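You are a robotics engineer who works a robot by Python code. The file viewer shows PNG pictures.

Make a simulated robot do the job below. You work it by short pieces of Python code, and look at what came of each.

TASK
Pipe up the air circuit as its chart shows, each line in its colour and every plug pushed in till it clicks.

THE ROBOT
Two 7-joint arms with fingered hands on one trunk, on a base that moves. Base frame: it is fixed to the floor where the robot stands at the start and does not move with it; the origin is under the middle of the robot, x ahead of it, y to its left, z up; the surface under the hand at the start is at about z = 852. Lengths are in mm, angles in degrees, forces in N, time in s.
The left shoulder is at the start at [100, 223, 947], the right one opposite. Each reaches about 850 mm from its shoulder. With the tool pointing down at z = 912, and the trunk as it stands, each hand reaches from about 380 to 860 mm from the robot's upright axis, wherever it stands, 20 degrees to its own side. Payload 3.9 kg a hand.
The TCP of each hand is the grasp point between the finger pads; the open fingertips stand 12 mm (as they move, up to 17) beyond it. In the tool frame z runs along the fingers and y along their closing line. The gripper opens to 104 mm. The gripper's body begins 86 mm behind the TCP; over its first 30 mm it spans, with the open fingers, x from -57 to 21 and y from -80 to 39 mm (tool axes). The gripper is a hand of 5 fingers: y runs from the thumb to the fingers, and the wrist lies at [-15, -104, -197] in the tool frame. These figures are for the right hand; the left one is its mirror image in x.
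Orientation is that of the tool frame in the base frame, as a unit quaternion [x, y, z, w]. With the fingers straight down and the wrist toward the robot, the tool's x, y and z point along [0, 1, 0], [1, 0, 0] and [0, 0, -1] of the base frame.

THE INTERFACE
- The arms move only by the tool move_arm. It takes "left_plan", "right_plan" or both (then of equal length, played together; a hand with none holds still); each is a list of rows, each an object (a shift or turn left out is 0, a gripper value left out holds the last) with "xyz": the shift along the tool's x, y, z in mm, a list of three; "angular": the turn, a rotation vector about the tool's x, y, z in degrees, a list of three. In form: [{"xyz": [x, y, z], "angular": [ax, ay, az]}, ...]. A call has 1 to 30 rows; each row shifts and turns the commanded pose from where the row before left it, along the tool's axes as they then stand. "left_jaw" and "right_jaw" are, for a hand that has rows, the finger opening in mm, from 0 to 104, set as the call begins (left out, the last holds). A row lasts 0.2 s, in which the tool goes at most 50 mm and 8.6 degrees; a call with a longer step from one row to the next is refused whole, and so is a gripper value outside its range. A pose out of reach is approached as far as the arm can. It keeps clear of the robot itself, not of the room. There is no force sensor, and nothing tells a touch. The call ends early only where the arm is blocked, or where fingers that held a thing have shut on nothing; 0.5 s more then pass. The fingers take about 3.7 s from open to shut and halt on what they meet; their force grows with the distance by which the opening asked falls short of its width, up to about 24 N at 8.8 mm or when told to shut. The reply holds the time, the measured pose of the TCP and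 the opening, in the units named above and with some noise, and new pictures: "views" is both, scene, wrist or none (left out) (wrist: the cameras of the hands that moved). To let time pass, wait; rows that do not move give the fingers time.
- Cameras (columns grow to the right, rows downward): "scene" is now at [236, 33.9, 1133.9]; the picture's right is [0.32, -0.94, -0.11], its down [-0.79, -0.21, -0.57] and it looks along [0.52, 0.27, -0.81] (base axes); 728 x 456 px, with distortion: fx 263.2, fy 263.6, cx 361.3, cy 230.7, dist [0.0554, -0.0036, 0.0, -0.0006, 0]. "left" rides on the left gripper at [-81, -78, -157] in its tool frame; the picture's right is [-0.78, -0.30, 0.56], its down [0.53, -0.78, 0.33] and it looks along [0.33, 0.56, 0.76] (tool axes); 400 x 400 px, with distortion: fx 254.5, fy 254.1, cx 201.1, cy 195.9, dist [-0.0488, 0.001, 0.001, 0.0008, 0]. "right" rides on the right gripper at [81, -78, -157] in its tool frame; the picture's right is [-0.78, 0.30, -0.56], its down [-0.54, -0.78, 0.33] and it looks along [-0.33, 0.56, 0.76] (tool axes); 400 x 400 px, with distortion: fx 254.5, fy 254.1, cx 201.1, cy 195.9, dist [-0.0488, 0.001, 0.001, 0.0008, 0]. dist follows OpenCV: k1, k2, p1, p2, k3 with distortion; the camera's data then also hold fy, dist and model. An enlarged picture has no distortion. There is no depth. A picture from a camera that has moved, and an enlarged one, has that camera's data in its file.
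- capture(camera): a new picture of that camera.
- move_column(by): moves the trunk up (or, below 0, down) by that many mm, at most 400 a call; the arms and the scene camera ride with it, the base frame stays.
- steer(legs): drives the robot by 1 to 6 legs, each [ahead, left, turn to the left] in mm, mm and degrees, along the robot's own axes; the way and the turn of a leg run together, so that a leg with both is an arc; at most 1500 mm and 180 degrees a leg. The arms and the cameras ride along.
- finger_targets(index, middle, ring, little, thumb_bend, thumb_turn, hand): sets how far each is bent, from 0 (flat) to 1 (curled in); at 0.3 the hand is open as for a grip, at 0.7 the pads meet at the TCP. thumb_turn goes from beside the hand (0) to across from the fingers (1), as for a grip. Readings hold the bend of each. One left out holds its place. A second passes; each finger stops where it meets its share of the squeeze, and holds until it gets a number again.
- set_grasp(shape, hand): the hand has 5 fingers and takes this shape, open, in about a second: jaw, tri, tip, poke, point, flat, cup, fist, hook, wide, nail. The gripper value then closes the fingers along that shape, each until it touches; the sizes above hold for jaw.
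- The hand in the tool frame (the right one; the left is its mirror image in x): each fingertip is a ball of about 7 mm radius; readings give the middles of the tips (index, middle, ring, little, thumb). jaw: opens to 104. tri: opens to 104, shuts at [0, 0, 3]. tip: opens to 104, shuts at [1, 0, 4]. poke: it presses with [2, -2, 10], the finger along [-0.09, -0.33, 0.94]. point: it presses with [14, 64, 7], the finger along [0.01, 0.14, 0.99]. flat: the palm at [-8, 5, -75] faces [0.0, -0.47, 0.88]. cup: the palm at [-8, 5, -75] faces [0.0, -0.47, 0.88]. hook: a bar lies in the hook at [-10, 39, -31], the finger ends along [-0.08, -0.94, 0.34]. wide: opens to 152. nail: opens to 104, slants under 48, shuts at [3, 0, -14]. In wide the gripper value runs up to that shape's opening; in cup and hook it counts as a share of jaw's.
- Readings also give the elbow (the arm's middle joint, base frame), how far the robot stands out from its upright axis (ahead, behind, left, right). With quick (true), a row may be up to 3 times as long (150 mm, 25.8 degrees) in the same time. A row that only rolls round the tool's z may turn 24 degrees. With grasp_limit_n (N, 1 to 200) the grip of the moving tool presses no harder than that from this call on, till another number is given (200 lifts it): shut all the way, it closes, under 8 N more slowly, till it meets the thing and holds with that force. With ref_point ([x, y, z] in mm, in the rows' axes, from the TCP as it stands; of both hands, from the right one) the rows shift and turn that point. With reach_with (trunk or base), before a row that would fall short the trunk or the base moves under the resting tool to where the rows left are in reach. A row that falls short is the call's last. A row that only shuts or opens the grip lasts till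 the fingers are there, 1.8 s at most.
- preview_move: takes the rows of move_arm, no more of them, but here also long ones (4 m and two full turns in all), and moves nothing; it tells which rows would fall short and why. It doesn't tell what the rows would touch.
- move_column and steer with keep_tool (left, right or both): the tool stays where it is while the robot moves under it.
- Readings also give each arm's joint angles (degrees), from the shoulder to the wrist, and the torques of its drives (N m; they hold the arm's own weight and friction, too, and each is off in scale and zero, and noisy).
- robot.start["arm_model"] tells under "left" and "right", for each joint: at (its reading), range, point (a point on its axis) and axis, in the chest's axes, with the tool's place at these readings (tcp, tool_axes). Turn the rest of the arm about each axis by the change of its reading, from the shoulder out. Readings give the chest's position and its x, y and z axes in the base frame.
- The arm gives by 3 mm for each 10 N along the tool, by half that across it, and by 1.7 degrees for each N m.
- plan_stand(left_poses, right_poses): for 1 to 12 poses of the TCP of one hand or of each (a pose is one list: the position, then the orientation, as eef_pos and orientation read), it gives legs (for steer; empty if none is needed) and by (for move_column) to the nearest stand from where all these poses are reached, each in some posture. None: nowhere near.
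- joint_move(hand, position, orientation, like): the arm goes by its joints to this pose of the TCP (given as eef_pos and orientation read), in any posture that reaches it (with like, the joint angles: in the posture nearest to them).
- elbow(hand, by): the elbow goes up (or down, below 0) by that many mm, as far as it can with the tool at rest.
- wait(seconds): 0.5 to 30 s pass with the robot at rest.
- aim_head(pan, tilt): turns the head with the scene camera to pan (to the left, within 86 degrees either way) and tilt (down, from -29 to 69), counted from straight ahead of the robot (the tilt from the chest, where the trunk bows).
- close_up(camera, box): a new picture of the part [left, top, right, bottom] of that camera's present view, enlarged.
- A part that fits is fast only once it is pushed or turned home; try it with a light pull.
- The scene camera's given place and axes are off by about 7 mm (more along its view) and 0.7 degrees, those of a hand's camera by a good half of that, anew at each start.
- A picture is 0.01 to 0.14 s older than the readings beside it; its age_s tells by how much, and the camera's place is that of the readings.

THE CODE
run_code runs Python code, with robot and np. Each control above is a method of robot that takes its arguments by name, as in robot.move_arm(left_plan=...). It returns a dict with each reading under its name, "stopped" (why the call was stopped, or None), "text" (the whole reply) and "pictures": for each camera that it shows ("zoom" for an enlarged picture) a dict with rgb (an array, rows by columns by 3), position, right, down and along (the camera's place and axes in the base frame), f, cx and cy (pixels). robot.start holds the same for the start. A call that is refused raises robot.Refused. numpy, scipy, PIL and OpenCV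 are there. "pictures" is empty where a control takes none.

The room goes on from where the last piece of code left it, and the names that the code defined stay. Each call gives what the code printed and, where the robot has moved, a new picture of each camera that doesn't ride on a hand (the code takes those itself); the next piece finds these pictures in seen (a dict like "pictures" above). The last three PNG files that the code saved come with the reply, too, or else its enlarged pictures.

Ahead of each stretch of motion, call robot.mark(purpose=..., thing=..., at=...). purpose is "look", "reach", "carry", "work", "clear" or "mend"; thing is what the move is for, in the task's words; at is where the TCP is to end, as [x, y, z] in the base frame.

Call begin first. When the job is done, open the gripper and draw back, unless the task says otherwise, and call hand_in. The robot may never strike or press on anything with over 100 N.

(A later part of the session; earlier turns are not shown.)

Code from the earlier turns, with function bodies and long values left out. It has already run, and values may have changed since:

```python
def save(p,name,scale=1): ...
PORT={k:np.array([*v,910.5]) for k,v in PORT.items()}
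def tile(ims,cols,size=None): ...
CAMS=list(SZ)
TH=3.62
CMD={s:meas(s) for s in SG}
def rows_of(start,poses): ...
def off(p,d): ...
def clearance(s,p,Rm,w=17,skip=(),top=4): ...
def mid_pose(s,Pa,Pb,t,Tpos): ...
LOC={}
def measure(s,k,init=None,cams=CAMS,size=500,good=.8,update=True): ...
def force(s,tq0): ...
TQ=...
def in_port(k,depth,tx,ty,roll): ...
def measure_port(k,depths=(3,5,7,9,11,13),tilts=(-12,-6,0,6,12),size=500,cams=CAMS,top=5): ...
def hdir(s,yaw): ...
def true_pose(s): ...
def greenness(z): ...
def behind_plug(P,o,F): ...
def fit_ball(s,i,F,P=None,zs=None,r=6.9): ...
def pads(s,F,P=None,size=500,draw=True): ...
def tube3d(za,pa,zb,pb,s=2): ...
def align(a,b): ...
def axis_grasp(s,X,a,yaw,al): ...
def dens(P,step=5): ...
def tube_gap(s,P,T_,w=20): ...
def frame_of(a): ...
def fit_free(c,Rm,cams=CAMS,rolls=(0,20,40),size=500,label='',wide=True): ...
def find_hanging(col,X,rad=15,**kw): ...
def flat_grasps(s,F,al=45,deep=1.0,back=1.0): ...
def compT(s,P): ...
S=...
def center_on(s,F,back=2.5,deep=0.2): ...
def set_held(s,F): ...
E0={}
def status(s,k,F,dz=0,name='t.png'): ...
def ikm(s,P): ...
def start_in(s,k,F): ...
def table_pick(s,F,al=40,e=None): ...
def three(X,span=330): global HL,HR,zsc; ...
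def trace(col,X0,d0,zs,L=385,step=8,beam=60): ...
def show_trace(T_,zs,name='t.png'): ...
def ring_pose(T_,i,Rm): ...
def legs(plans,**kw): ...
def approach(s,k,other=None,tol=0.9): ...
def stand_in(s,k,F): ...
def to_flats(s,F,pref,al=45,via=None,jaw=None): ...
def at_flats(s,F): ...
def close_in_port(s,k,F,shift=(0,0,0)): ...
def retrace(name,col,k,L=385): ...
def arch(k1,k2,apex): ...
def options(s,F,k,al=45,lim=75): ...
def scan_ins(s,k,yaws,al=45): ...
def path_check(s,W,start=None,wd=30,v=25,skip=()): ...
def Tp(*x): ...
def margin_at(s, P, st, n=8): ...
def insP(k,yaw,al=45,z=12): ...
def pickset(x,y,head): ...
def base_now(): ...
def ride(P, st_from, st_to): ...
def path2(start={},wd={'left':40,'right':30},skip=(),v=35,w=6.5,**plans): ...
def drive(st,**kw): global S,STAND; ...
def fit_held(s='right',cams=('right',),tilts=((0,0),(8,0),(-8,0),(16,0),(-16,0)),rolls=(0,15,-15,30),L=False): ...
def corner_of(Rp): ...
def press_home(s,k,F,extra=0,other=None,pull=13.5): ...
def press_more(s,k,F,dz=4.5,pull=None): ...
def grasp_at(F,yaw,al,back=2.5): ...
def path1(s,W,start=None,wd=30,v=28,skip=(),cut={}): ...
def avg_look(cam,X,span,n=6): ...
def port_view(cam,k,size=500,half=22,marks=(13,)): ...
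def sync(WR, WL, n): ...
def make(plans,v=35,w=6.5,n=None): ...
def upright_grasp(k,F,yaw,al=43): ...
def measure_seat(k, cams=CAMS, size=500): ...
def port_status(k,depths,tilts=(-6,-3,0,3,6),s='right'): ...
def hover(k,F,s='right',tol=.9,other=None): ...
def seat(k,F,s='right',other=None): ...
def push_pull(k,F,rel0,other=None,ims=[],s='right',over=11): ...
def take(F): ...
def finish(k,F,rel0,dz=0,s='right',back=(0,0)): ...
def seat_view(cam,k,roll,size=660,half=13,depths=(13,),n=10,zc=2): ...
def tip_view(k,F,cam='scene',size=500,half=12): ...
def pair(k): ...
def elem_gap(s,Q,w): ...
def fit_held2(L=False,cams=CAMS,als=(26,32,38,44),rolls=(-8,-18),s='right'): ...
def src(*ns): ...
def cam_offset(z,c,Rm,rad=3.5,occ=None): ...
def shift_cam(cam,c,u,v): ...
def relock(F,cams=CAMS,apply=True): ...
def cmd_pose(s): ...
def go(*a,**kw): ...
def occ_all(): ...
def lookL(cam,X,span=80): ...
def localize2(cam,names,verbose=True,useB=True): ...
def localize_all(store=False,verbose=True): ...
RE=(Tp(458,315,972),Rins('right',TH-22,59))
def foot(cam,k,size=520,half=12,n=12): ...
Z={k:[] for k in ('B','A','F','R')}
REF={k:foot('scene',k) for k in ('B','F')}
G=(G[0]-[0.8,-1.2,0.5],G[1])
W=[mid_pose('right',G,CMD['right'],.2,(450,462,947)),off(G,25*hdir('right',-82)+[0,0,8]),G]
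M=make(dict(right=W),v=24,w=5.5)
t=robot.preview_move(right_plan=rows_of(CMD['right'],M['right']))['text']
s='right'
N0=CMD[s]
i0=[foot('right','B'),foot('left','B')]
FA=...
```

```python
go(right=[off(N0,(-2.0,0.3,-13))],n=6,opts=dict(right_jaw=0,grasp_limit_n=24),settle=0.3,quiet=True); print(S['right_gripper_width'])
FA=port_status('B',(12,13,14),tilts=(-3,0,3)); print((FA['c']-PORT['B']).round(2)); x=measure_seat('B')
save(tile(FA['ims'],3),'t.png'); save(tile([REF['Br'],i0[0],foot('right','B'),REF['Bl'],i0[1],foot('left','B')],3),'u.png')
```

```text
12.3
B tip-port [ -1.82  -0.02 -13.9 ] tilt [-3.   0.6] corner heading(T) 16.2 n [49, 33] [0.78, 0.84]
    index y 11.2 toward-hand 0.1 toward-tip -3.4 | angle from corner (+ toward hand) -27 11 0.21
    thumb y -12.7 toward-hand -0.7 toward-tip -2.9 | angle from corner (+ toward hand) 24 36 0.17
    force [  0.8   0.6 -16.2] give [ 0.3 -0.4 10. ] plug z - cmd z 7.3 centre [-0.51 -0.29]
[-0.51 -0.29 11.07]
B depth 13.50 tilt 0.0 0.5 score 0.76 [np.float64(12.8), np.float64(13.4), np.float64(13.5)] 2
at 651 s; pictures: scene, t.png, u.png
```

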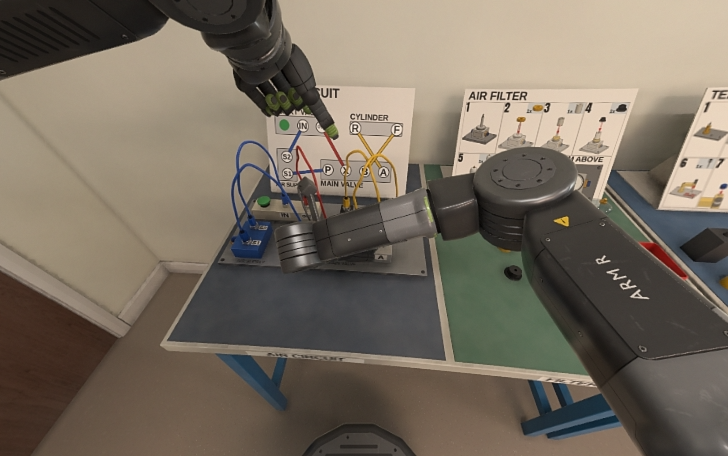

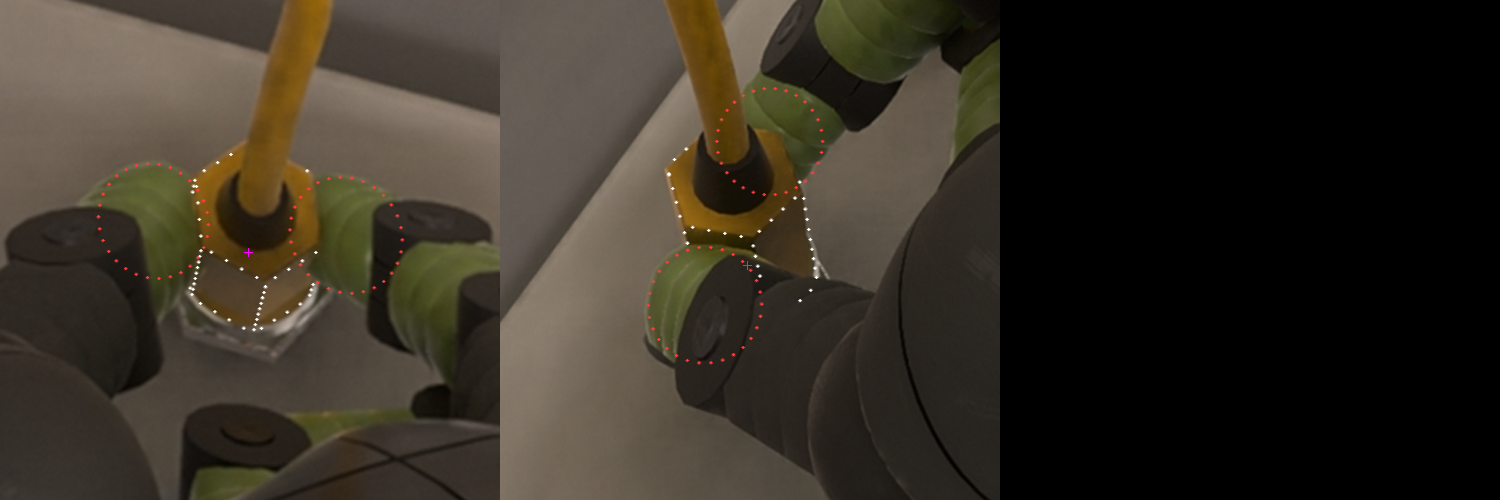

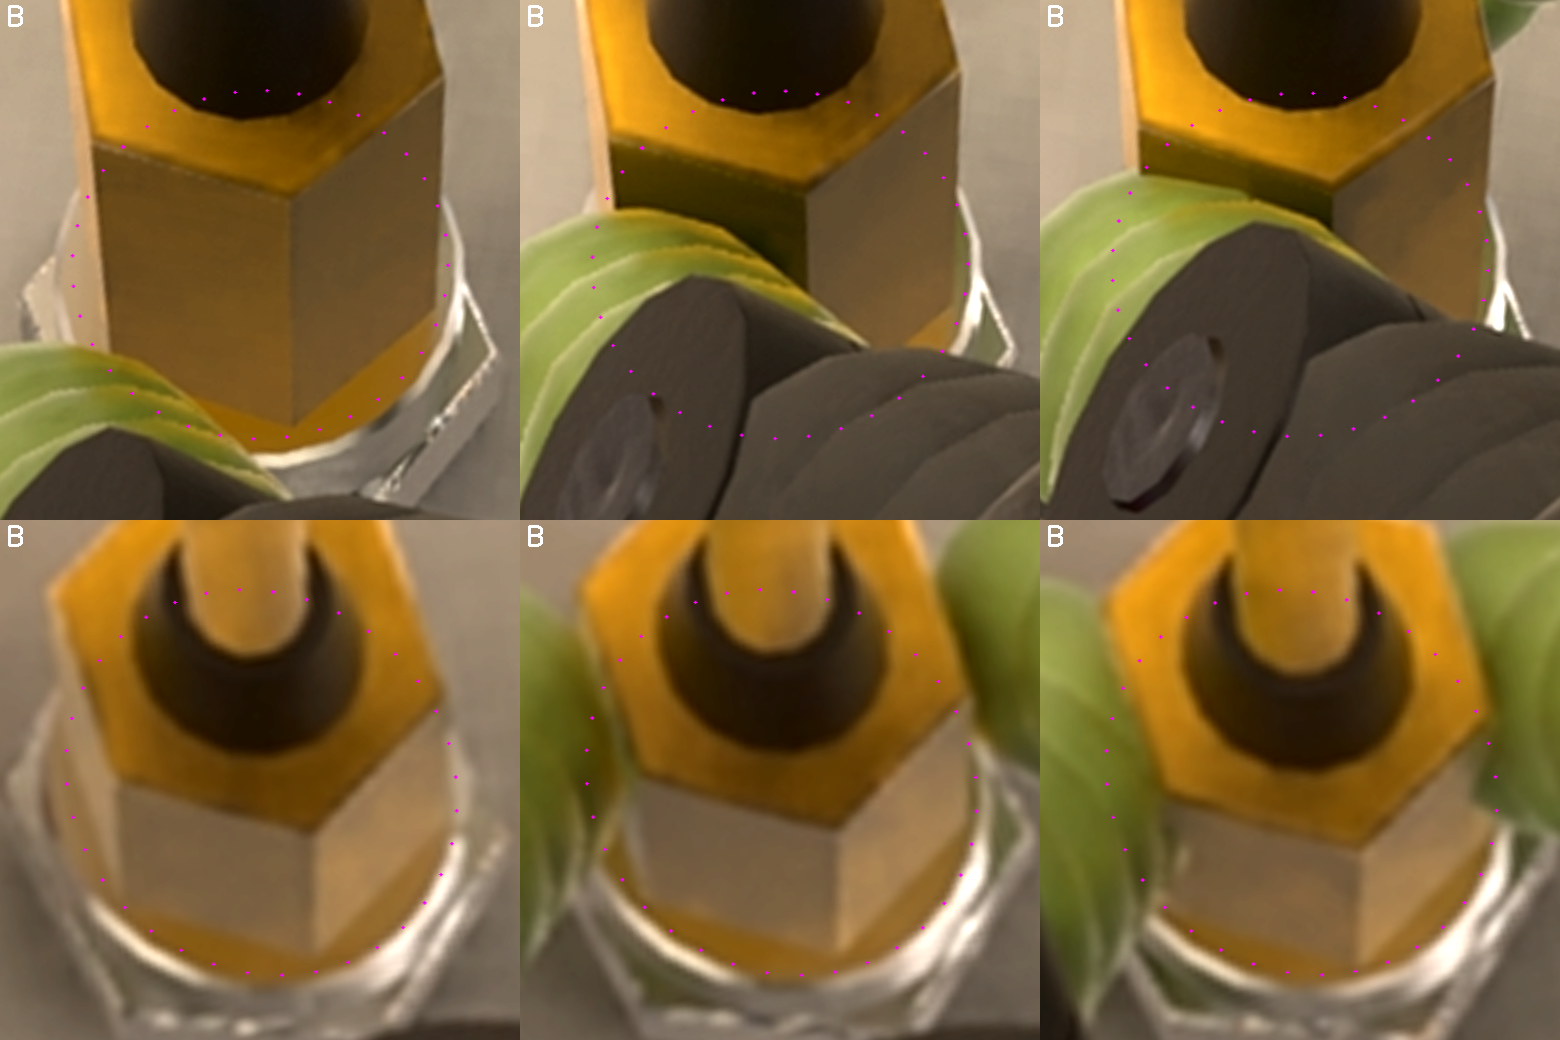

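```python
i1=[foot('right','B'),foot('left','B')]
go(right=[off(N0,(-2.0,0.6,-18.5))],n=3,settle=0.3,quiet=True); print(S['right_gripper_width'])
FA=port_status('B',(12,13,14),tilts=(-3,0,3)); print((FA['c']-PORT['B']).round(2)); x=measure_seat('B')
save(tile(FA['ims'],3),'t.png'); save(tile([i0[0],i1[0],foot('right','B'),i0[1],i1[1],foot('left','B')],3),'u.png')
```

```text
12.4
B tip-port [ -1.7   -0.1  -14.26] tilt [-3.2  0.2] corner heading(T) 16.2 n [45, 32] [0.76, 0.82]
    index y 12.2 toward-hand 0.4 toward-tip -2.1 | angle from corner (+ toward hand) -25 16 0.24
    thumb y -12.4 toward-hand -1.4 toward-tip -1.3 | angle from corner (+ toward hand) 21 35 0.19
    force [  1.7   2.1 -22.8] give [ 0.6 -0.7 12.7] plug z - cmd z 12.4 centre [-0.29 -0.17]
[-0.29 -0.17 10.7 ]
B depth 13.25 tilt -0.5 0.0 score 0.74 [np.float64(13.0), np.float64(13.2), np.float64(13.2)] 2
at 652 s; pictures: scene, t.png, u.png
```

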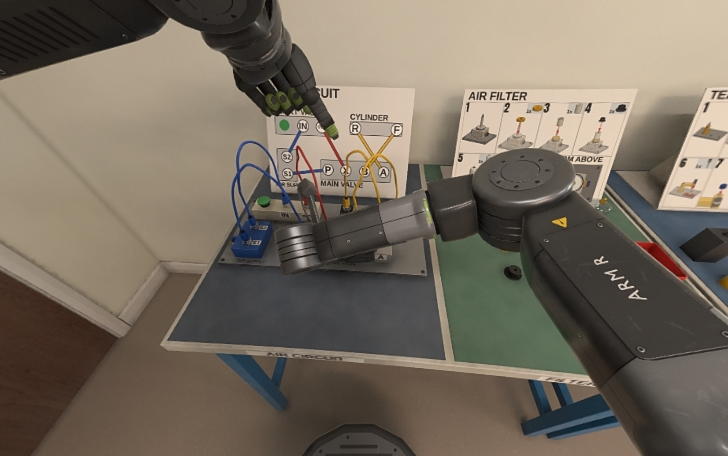

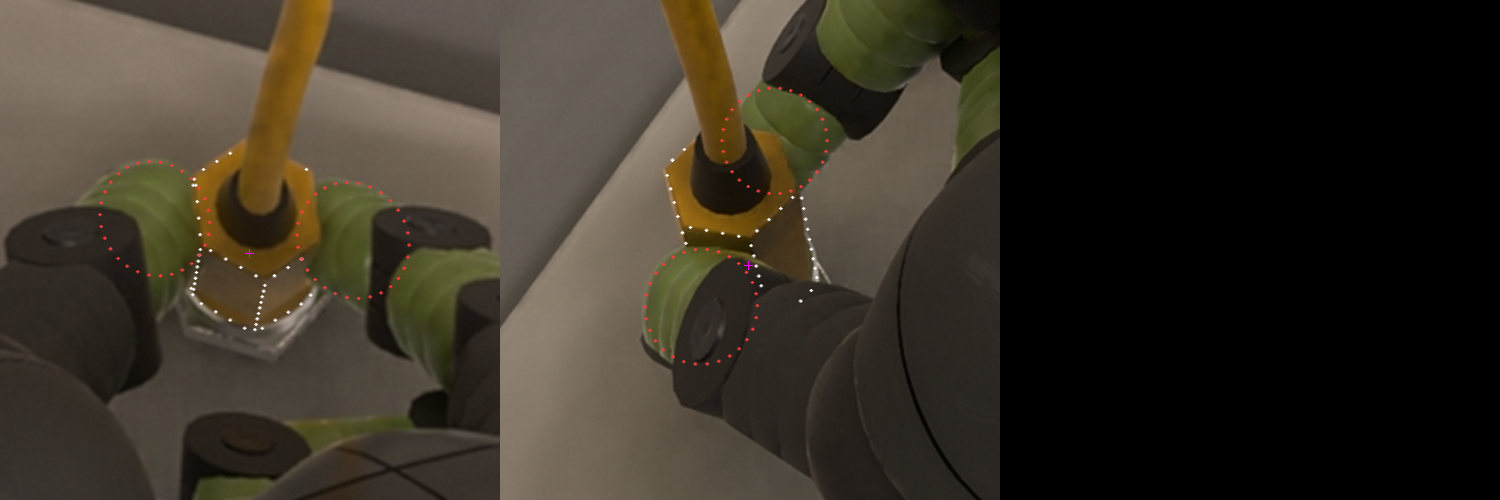

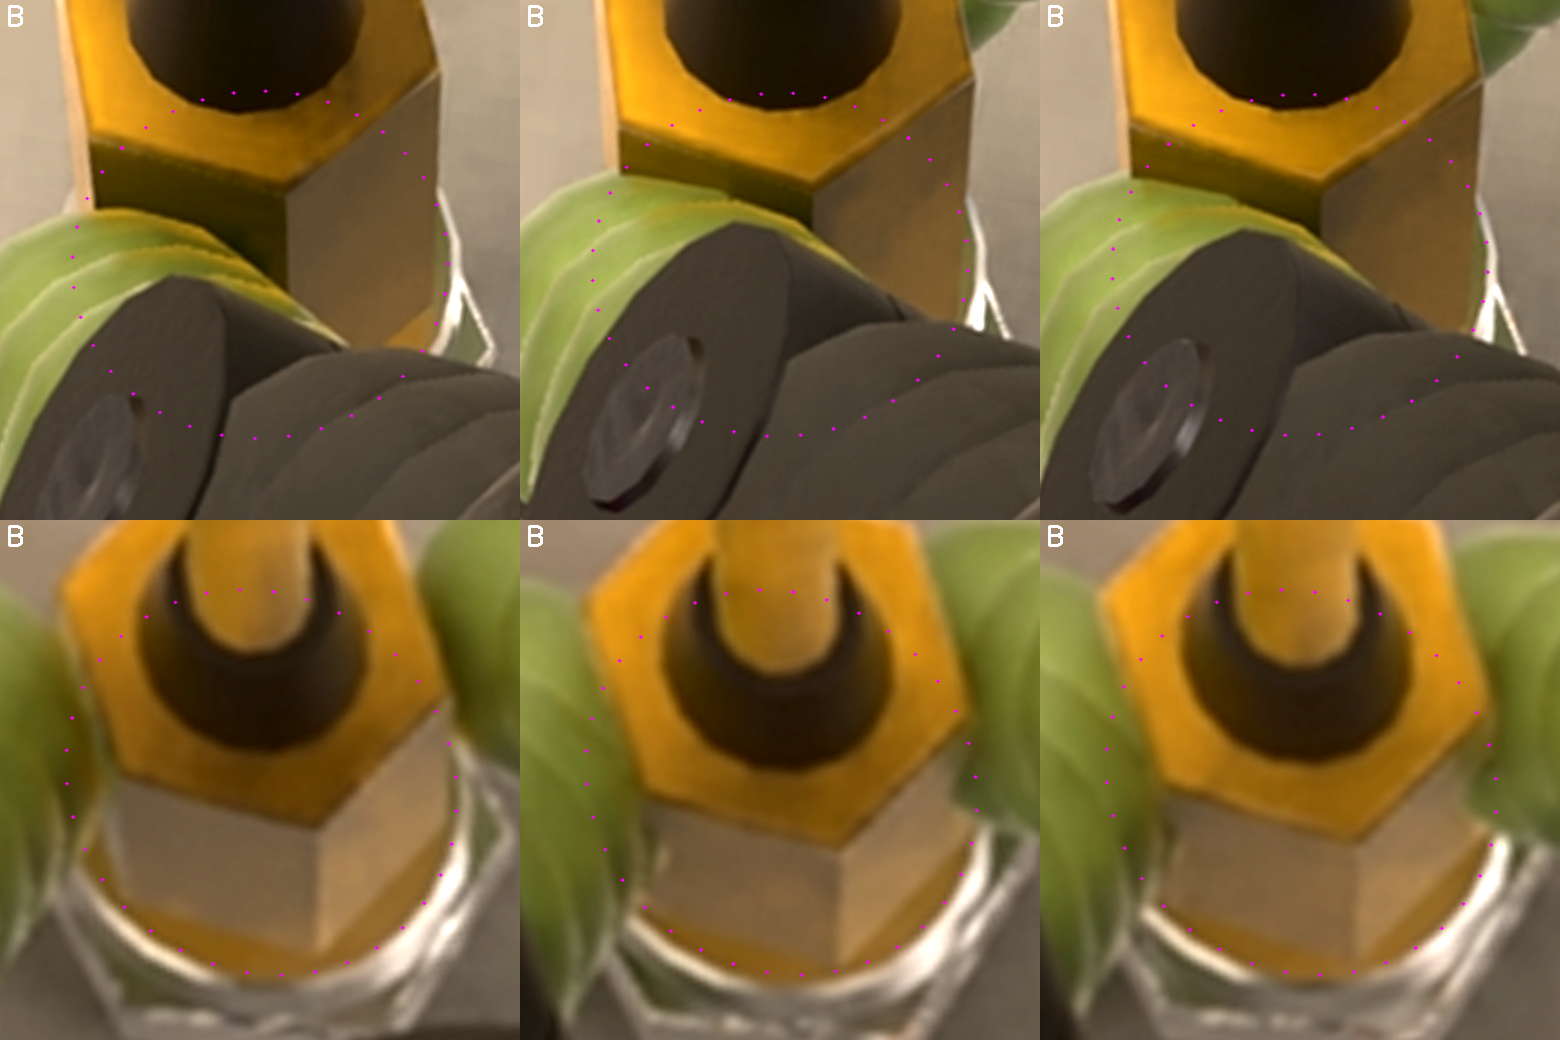

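```python
robot.mark(purpose='clear',thing='piped air circuit',at=RE[0].round().tolist())
ok=go(right=[off(N0,(-0.5,0,-4))],n=3,settle=0,quiet=True)
ok=ok and go(right=[off(N0,(-0.3,0,-2.5))],n=1,hold=2,opts=dict(right_jaw=27),settle=0.2,quiet=True); print(S['right_gripper_width'])
WRf=[off(CMD['right'],25*hdir('right',-82)+[0,0,8]),mid_pose('right',CMD['right'],RE,.2,(450,462,947)),RE]
M=make(dict(right=WRf),v=24,w=5.5); t=robot.preview_move(right_plan=rows_of(CMD['right'],M['right']))['text']; print(t[:30])
if ok and S['right_gripper_width']>20 and t.startswith('every row'):
    ok=go(v=None,**M,settle=1.2)
    NOSCENE=False; localize_all()
    save(lookL('scene',Tp(560,560,980),420),'z1.png',2)
    ks=['S1','S2','IN','OUT','P','X','B','A','R','F']
    save(tile([port_view('scene',k,size=320) for k in ks],5),'t.png'); save(tile([REF['B'],foot('scene','B'),foot('scene','A'),REF['F'],foot('scene','F'),foot('scene','R')],3),'u.png')
    for k in ('B','A','F'): F=measure_port(k,depths=(12,13,14),tilts=(-2,0,2)); print((F['c']-PORT[k]).round(2))
```

```text
26.7
every row is in reach
right fi
right at [437.5 342.6 973.8] err [ 0.3 -0.7  1.8] (reply [-1.1 -1.   1.3] ) rot [ 0.2 -0.3 -0.1] w 26.7 q [ 112   58 -122  135 -144   61  -47] elb [ 242  -16 1228]
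  scene {'X0.66': (0.25, 0.04), 'P0.73': (0.25, 0.09), 'A0.67': (0.4, 0.15), 'R0.73': (0.71, 0.25)} [ 0.01  0.42 -0.63  0.04  0.03  0.1 ]
  left {'A0.67': (1.95, 0.13), 'R0.74': (1.19, 0.1)} [-0.41  0.22  0.06  0.01 -0.05  0.26]
  right {'A0.72': (1.14, 0.03)} [ 0.36  0.35  0.15 -0.06  0.08 -0.03]
B tip-port [ -1.77  -0.87 -14.43] tilt [-3.6 -2.3] corner heading(T) 18.7 n [67, 67, 68] [0.87, 0.78, 0.8]
[-0.22  0.11 10.5 ]
A tip-port [  0.15  -0.08 -14.54] tilt [ 0.3 -0.4] corner heading(T) 50.7 n [67, 68, 68] [0.83, 0.79, 0.79]
[ 0.03  0.08 10.46]
F tip-port [  0.34  -0.02 -12.69] tilt [1.1 1. ] corner heading(T) 43.3 n [67, 67, 68] [0.91, 0.92, 0.83]
[-0.15 -0.47 12.3 ]
at 658 s; pictures: scene, z1.png, t.png, u.png
```

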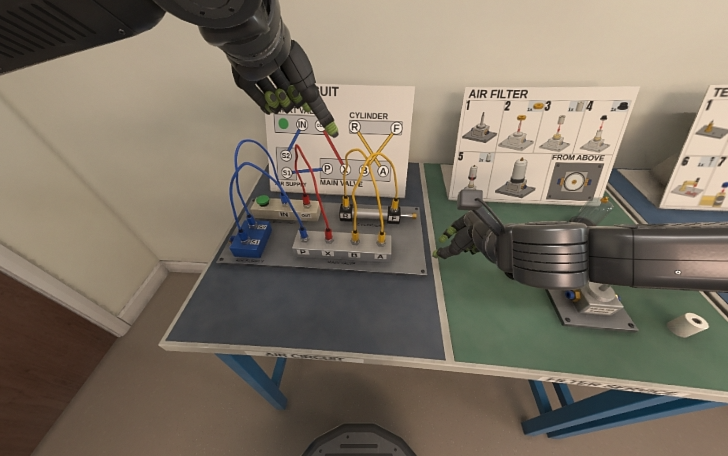

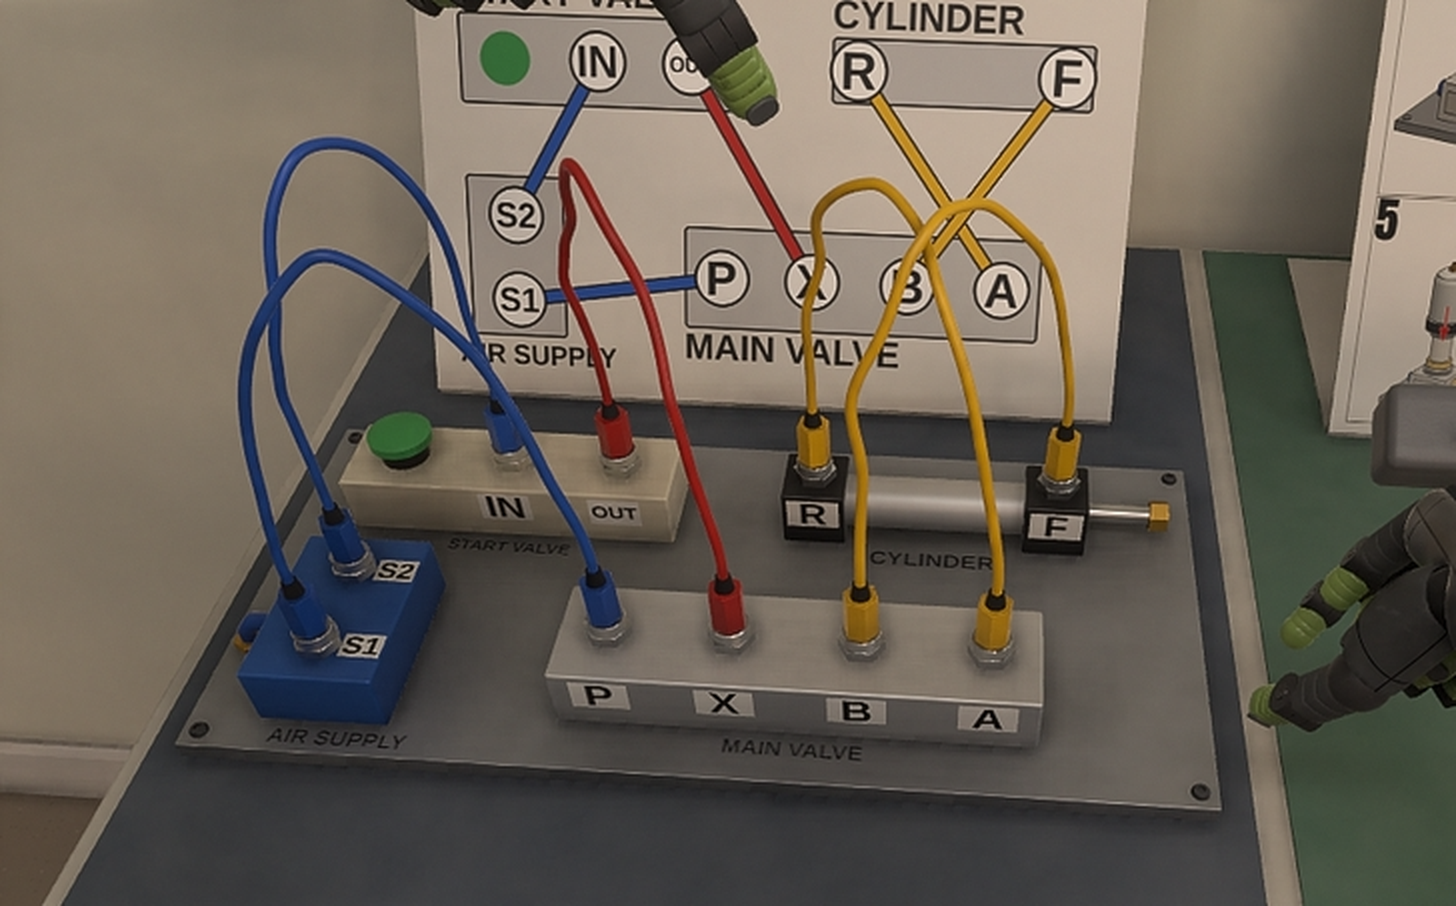

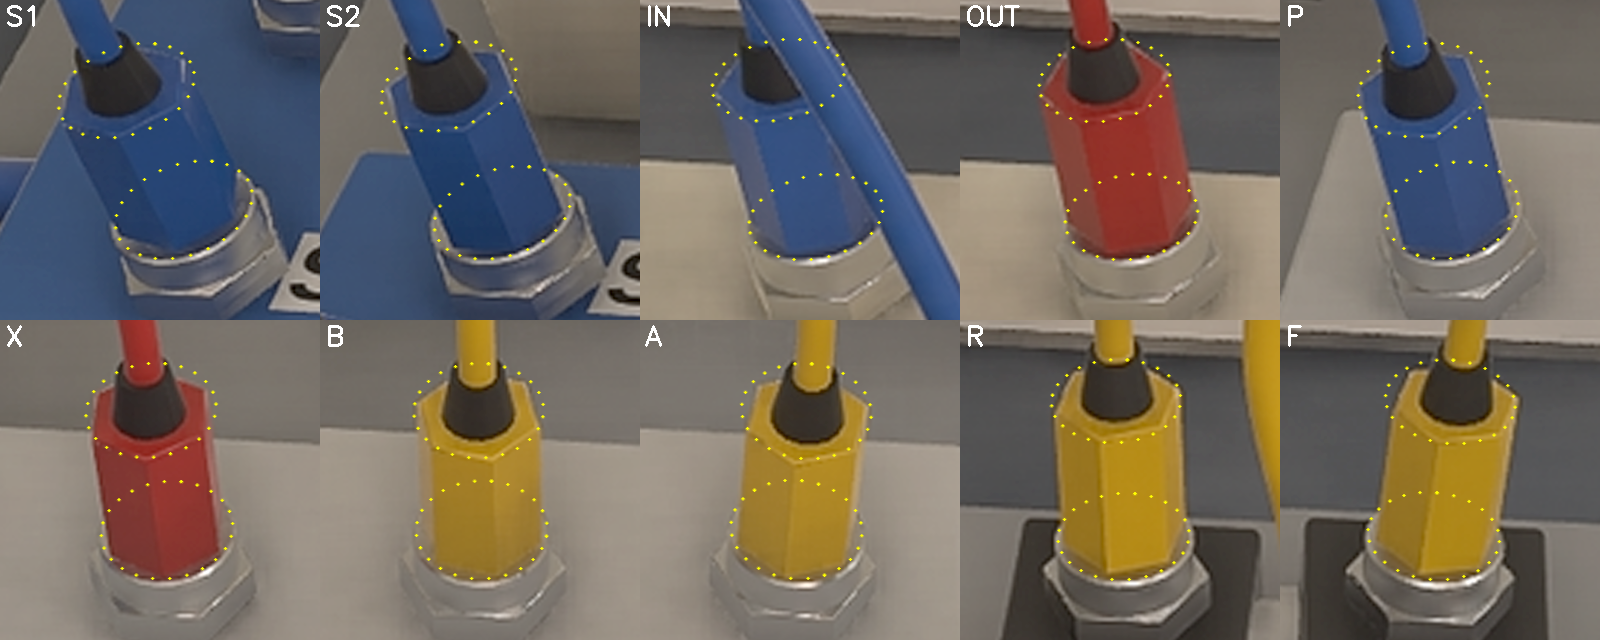

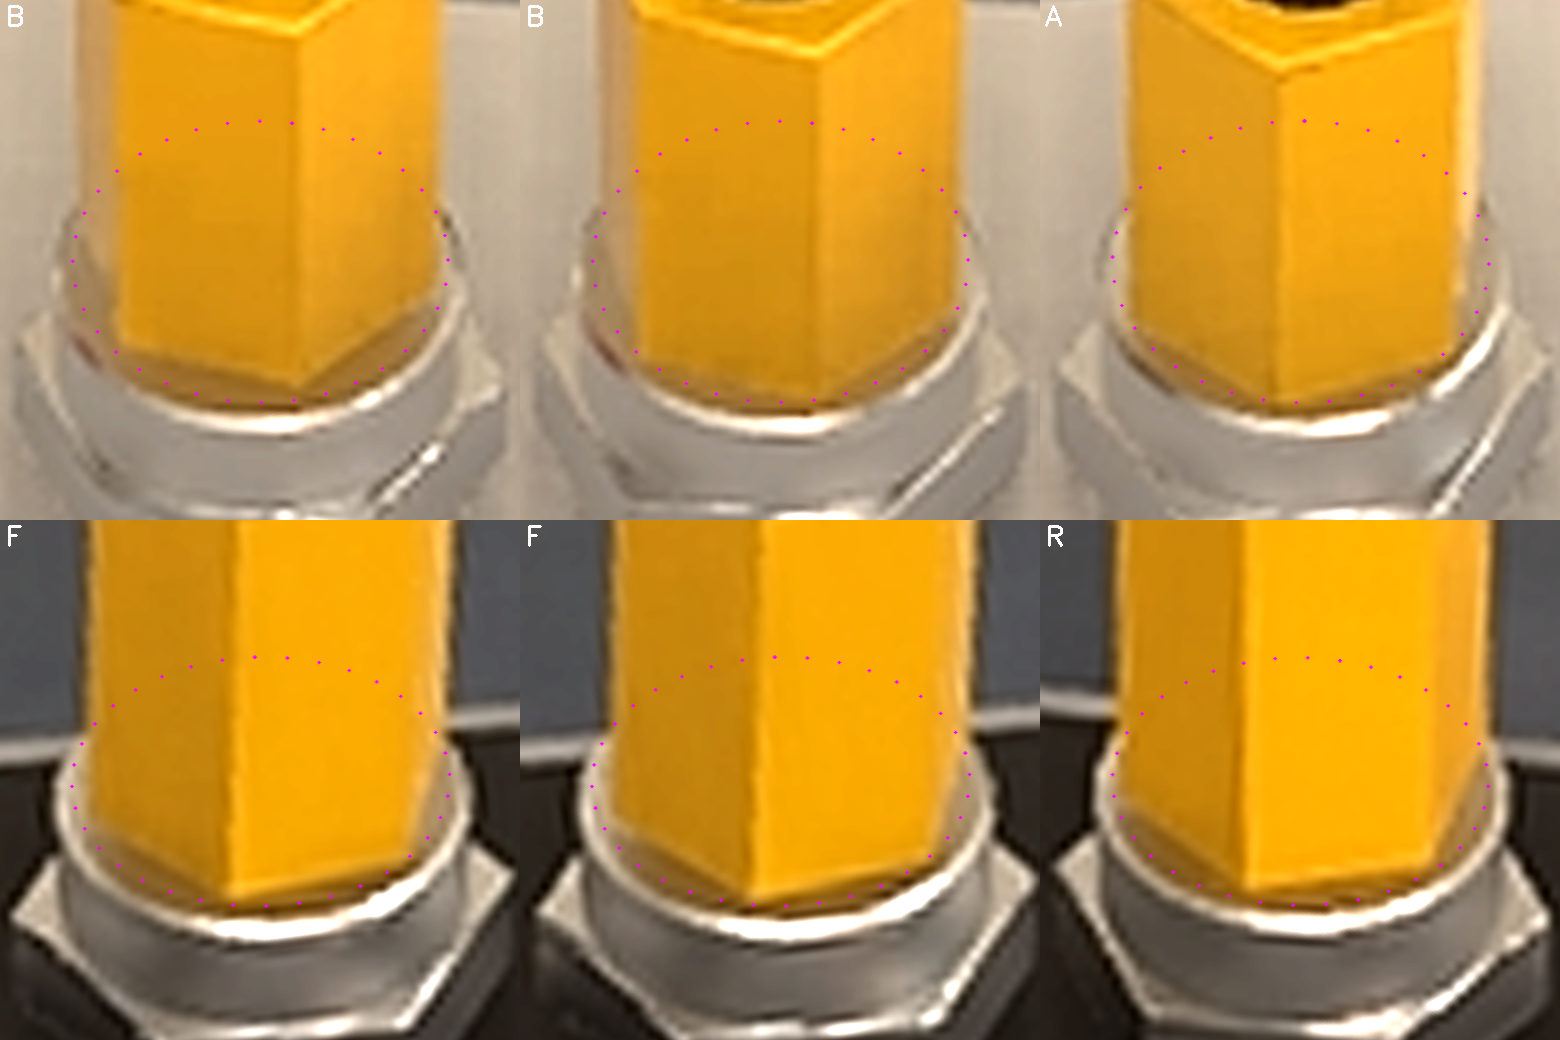

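```python
localize_all(verbose=False)
for cam in CAMS:
    d=LOC[cam][0]-PORT['F']; print(cam,'elev',np.degrees(np.arctan2(d[2],np.hypot(*d[:2]))).round(),'az',(np.degrees(np.arctan2(d[1],d[0]))-TH).round())
save(tile([foot('left','F'),foot('left','R'),foot('left','A'),foot('right','F'),foot('right','B'),foot('right','A')],3),'u.png')
r=robot.capture(camera='scene'); save(r['pictures']['scene']['rgb'],'s.png',2)
```

```text
scene elev 41.0 az 175.0
left elev 63.0 az 158.0
right elev 42.0 az -166.0
at 658 s; pictures: u.png, s.png
```

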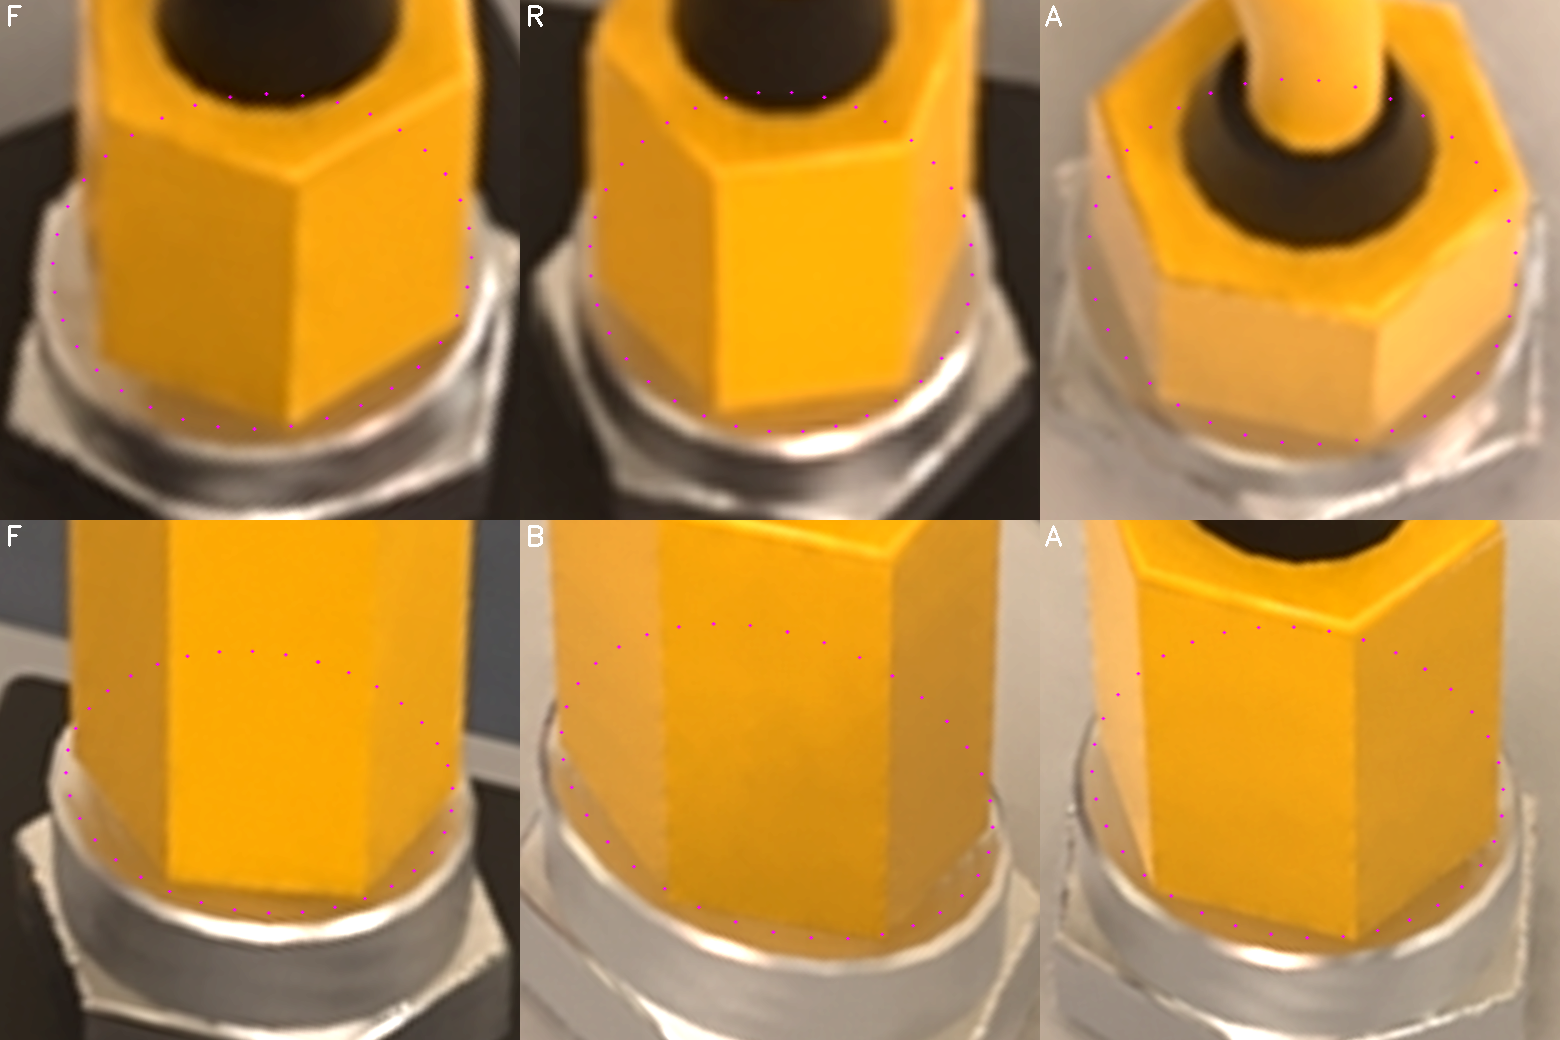

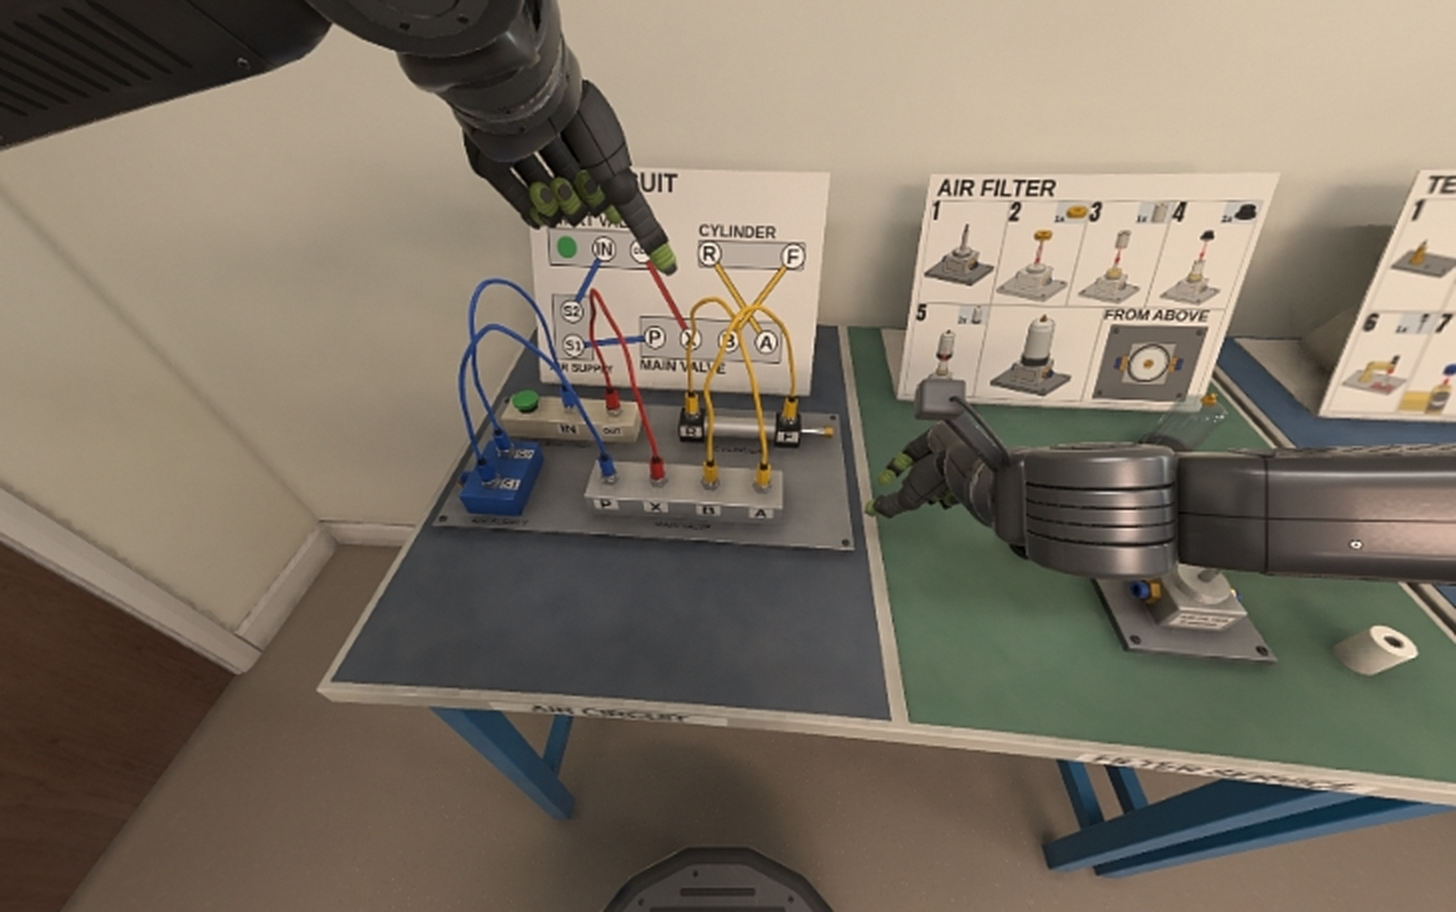

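Request:
hand_in()

```text
Handed in.
```

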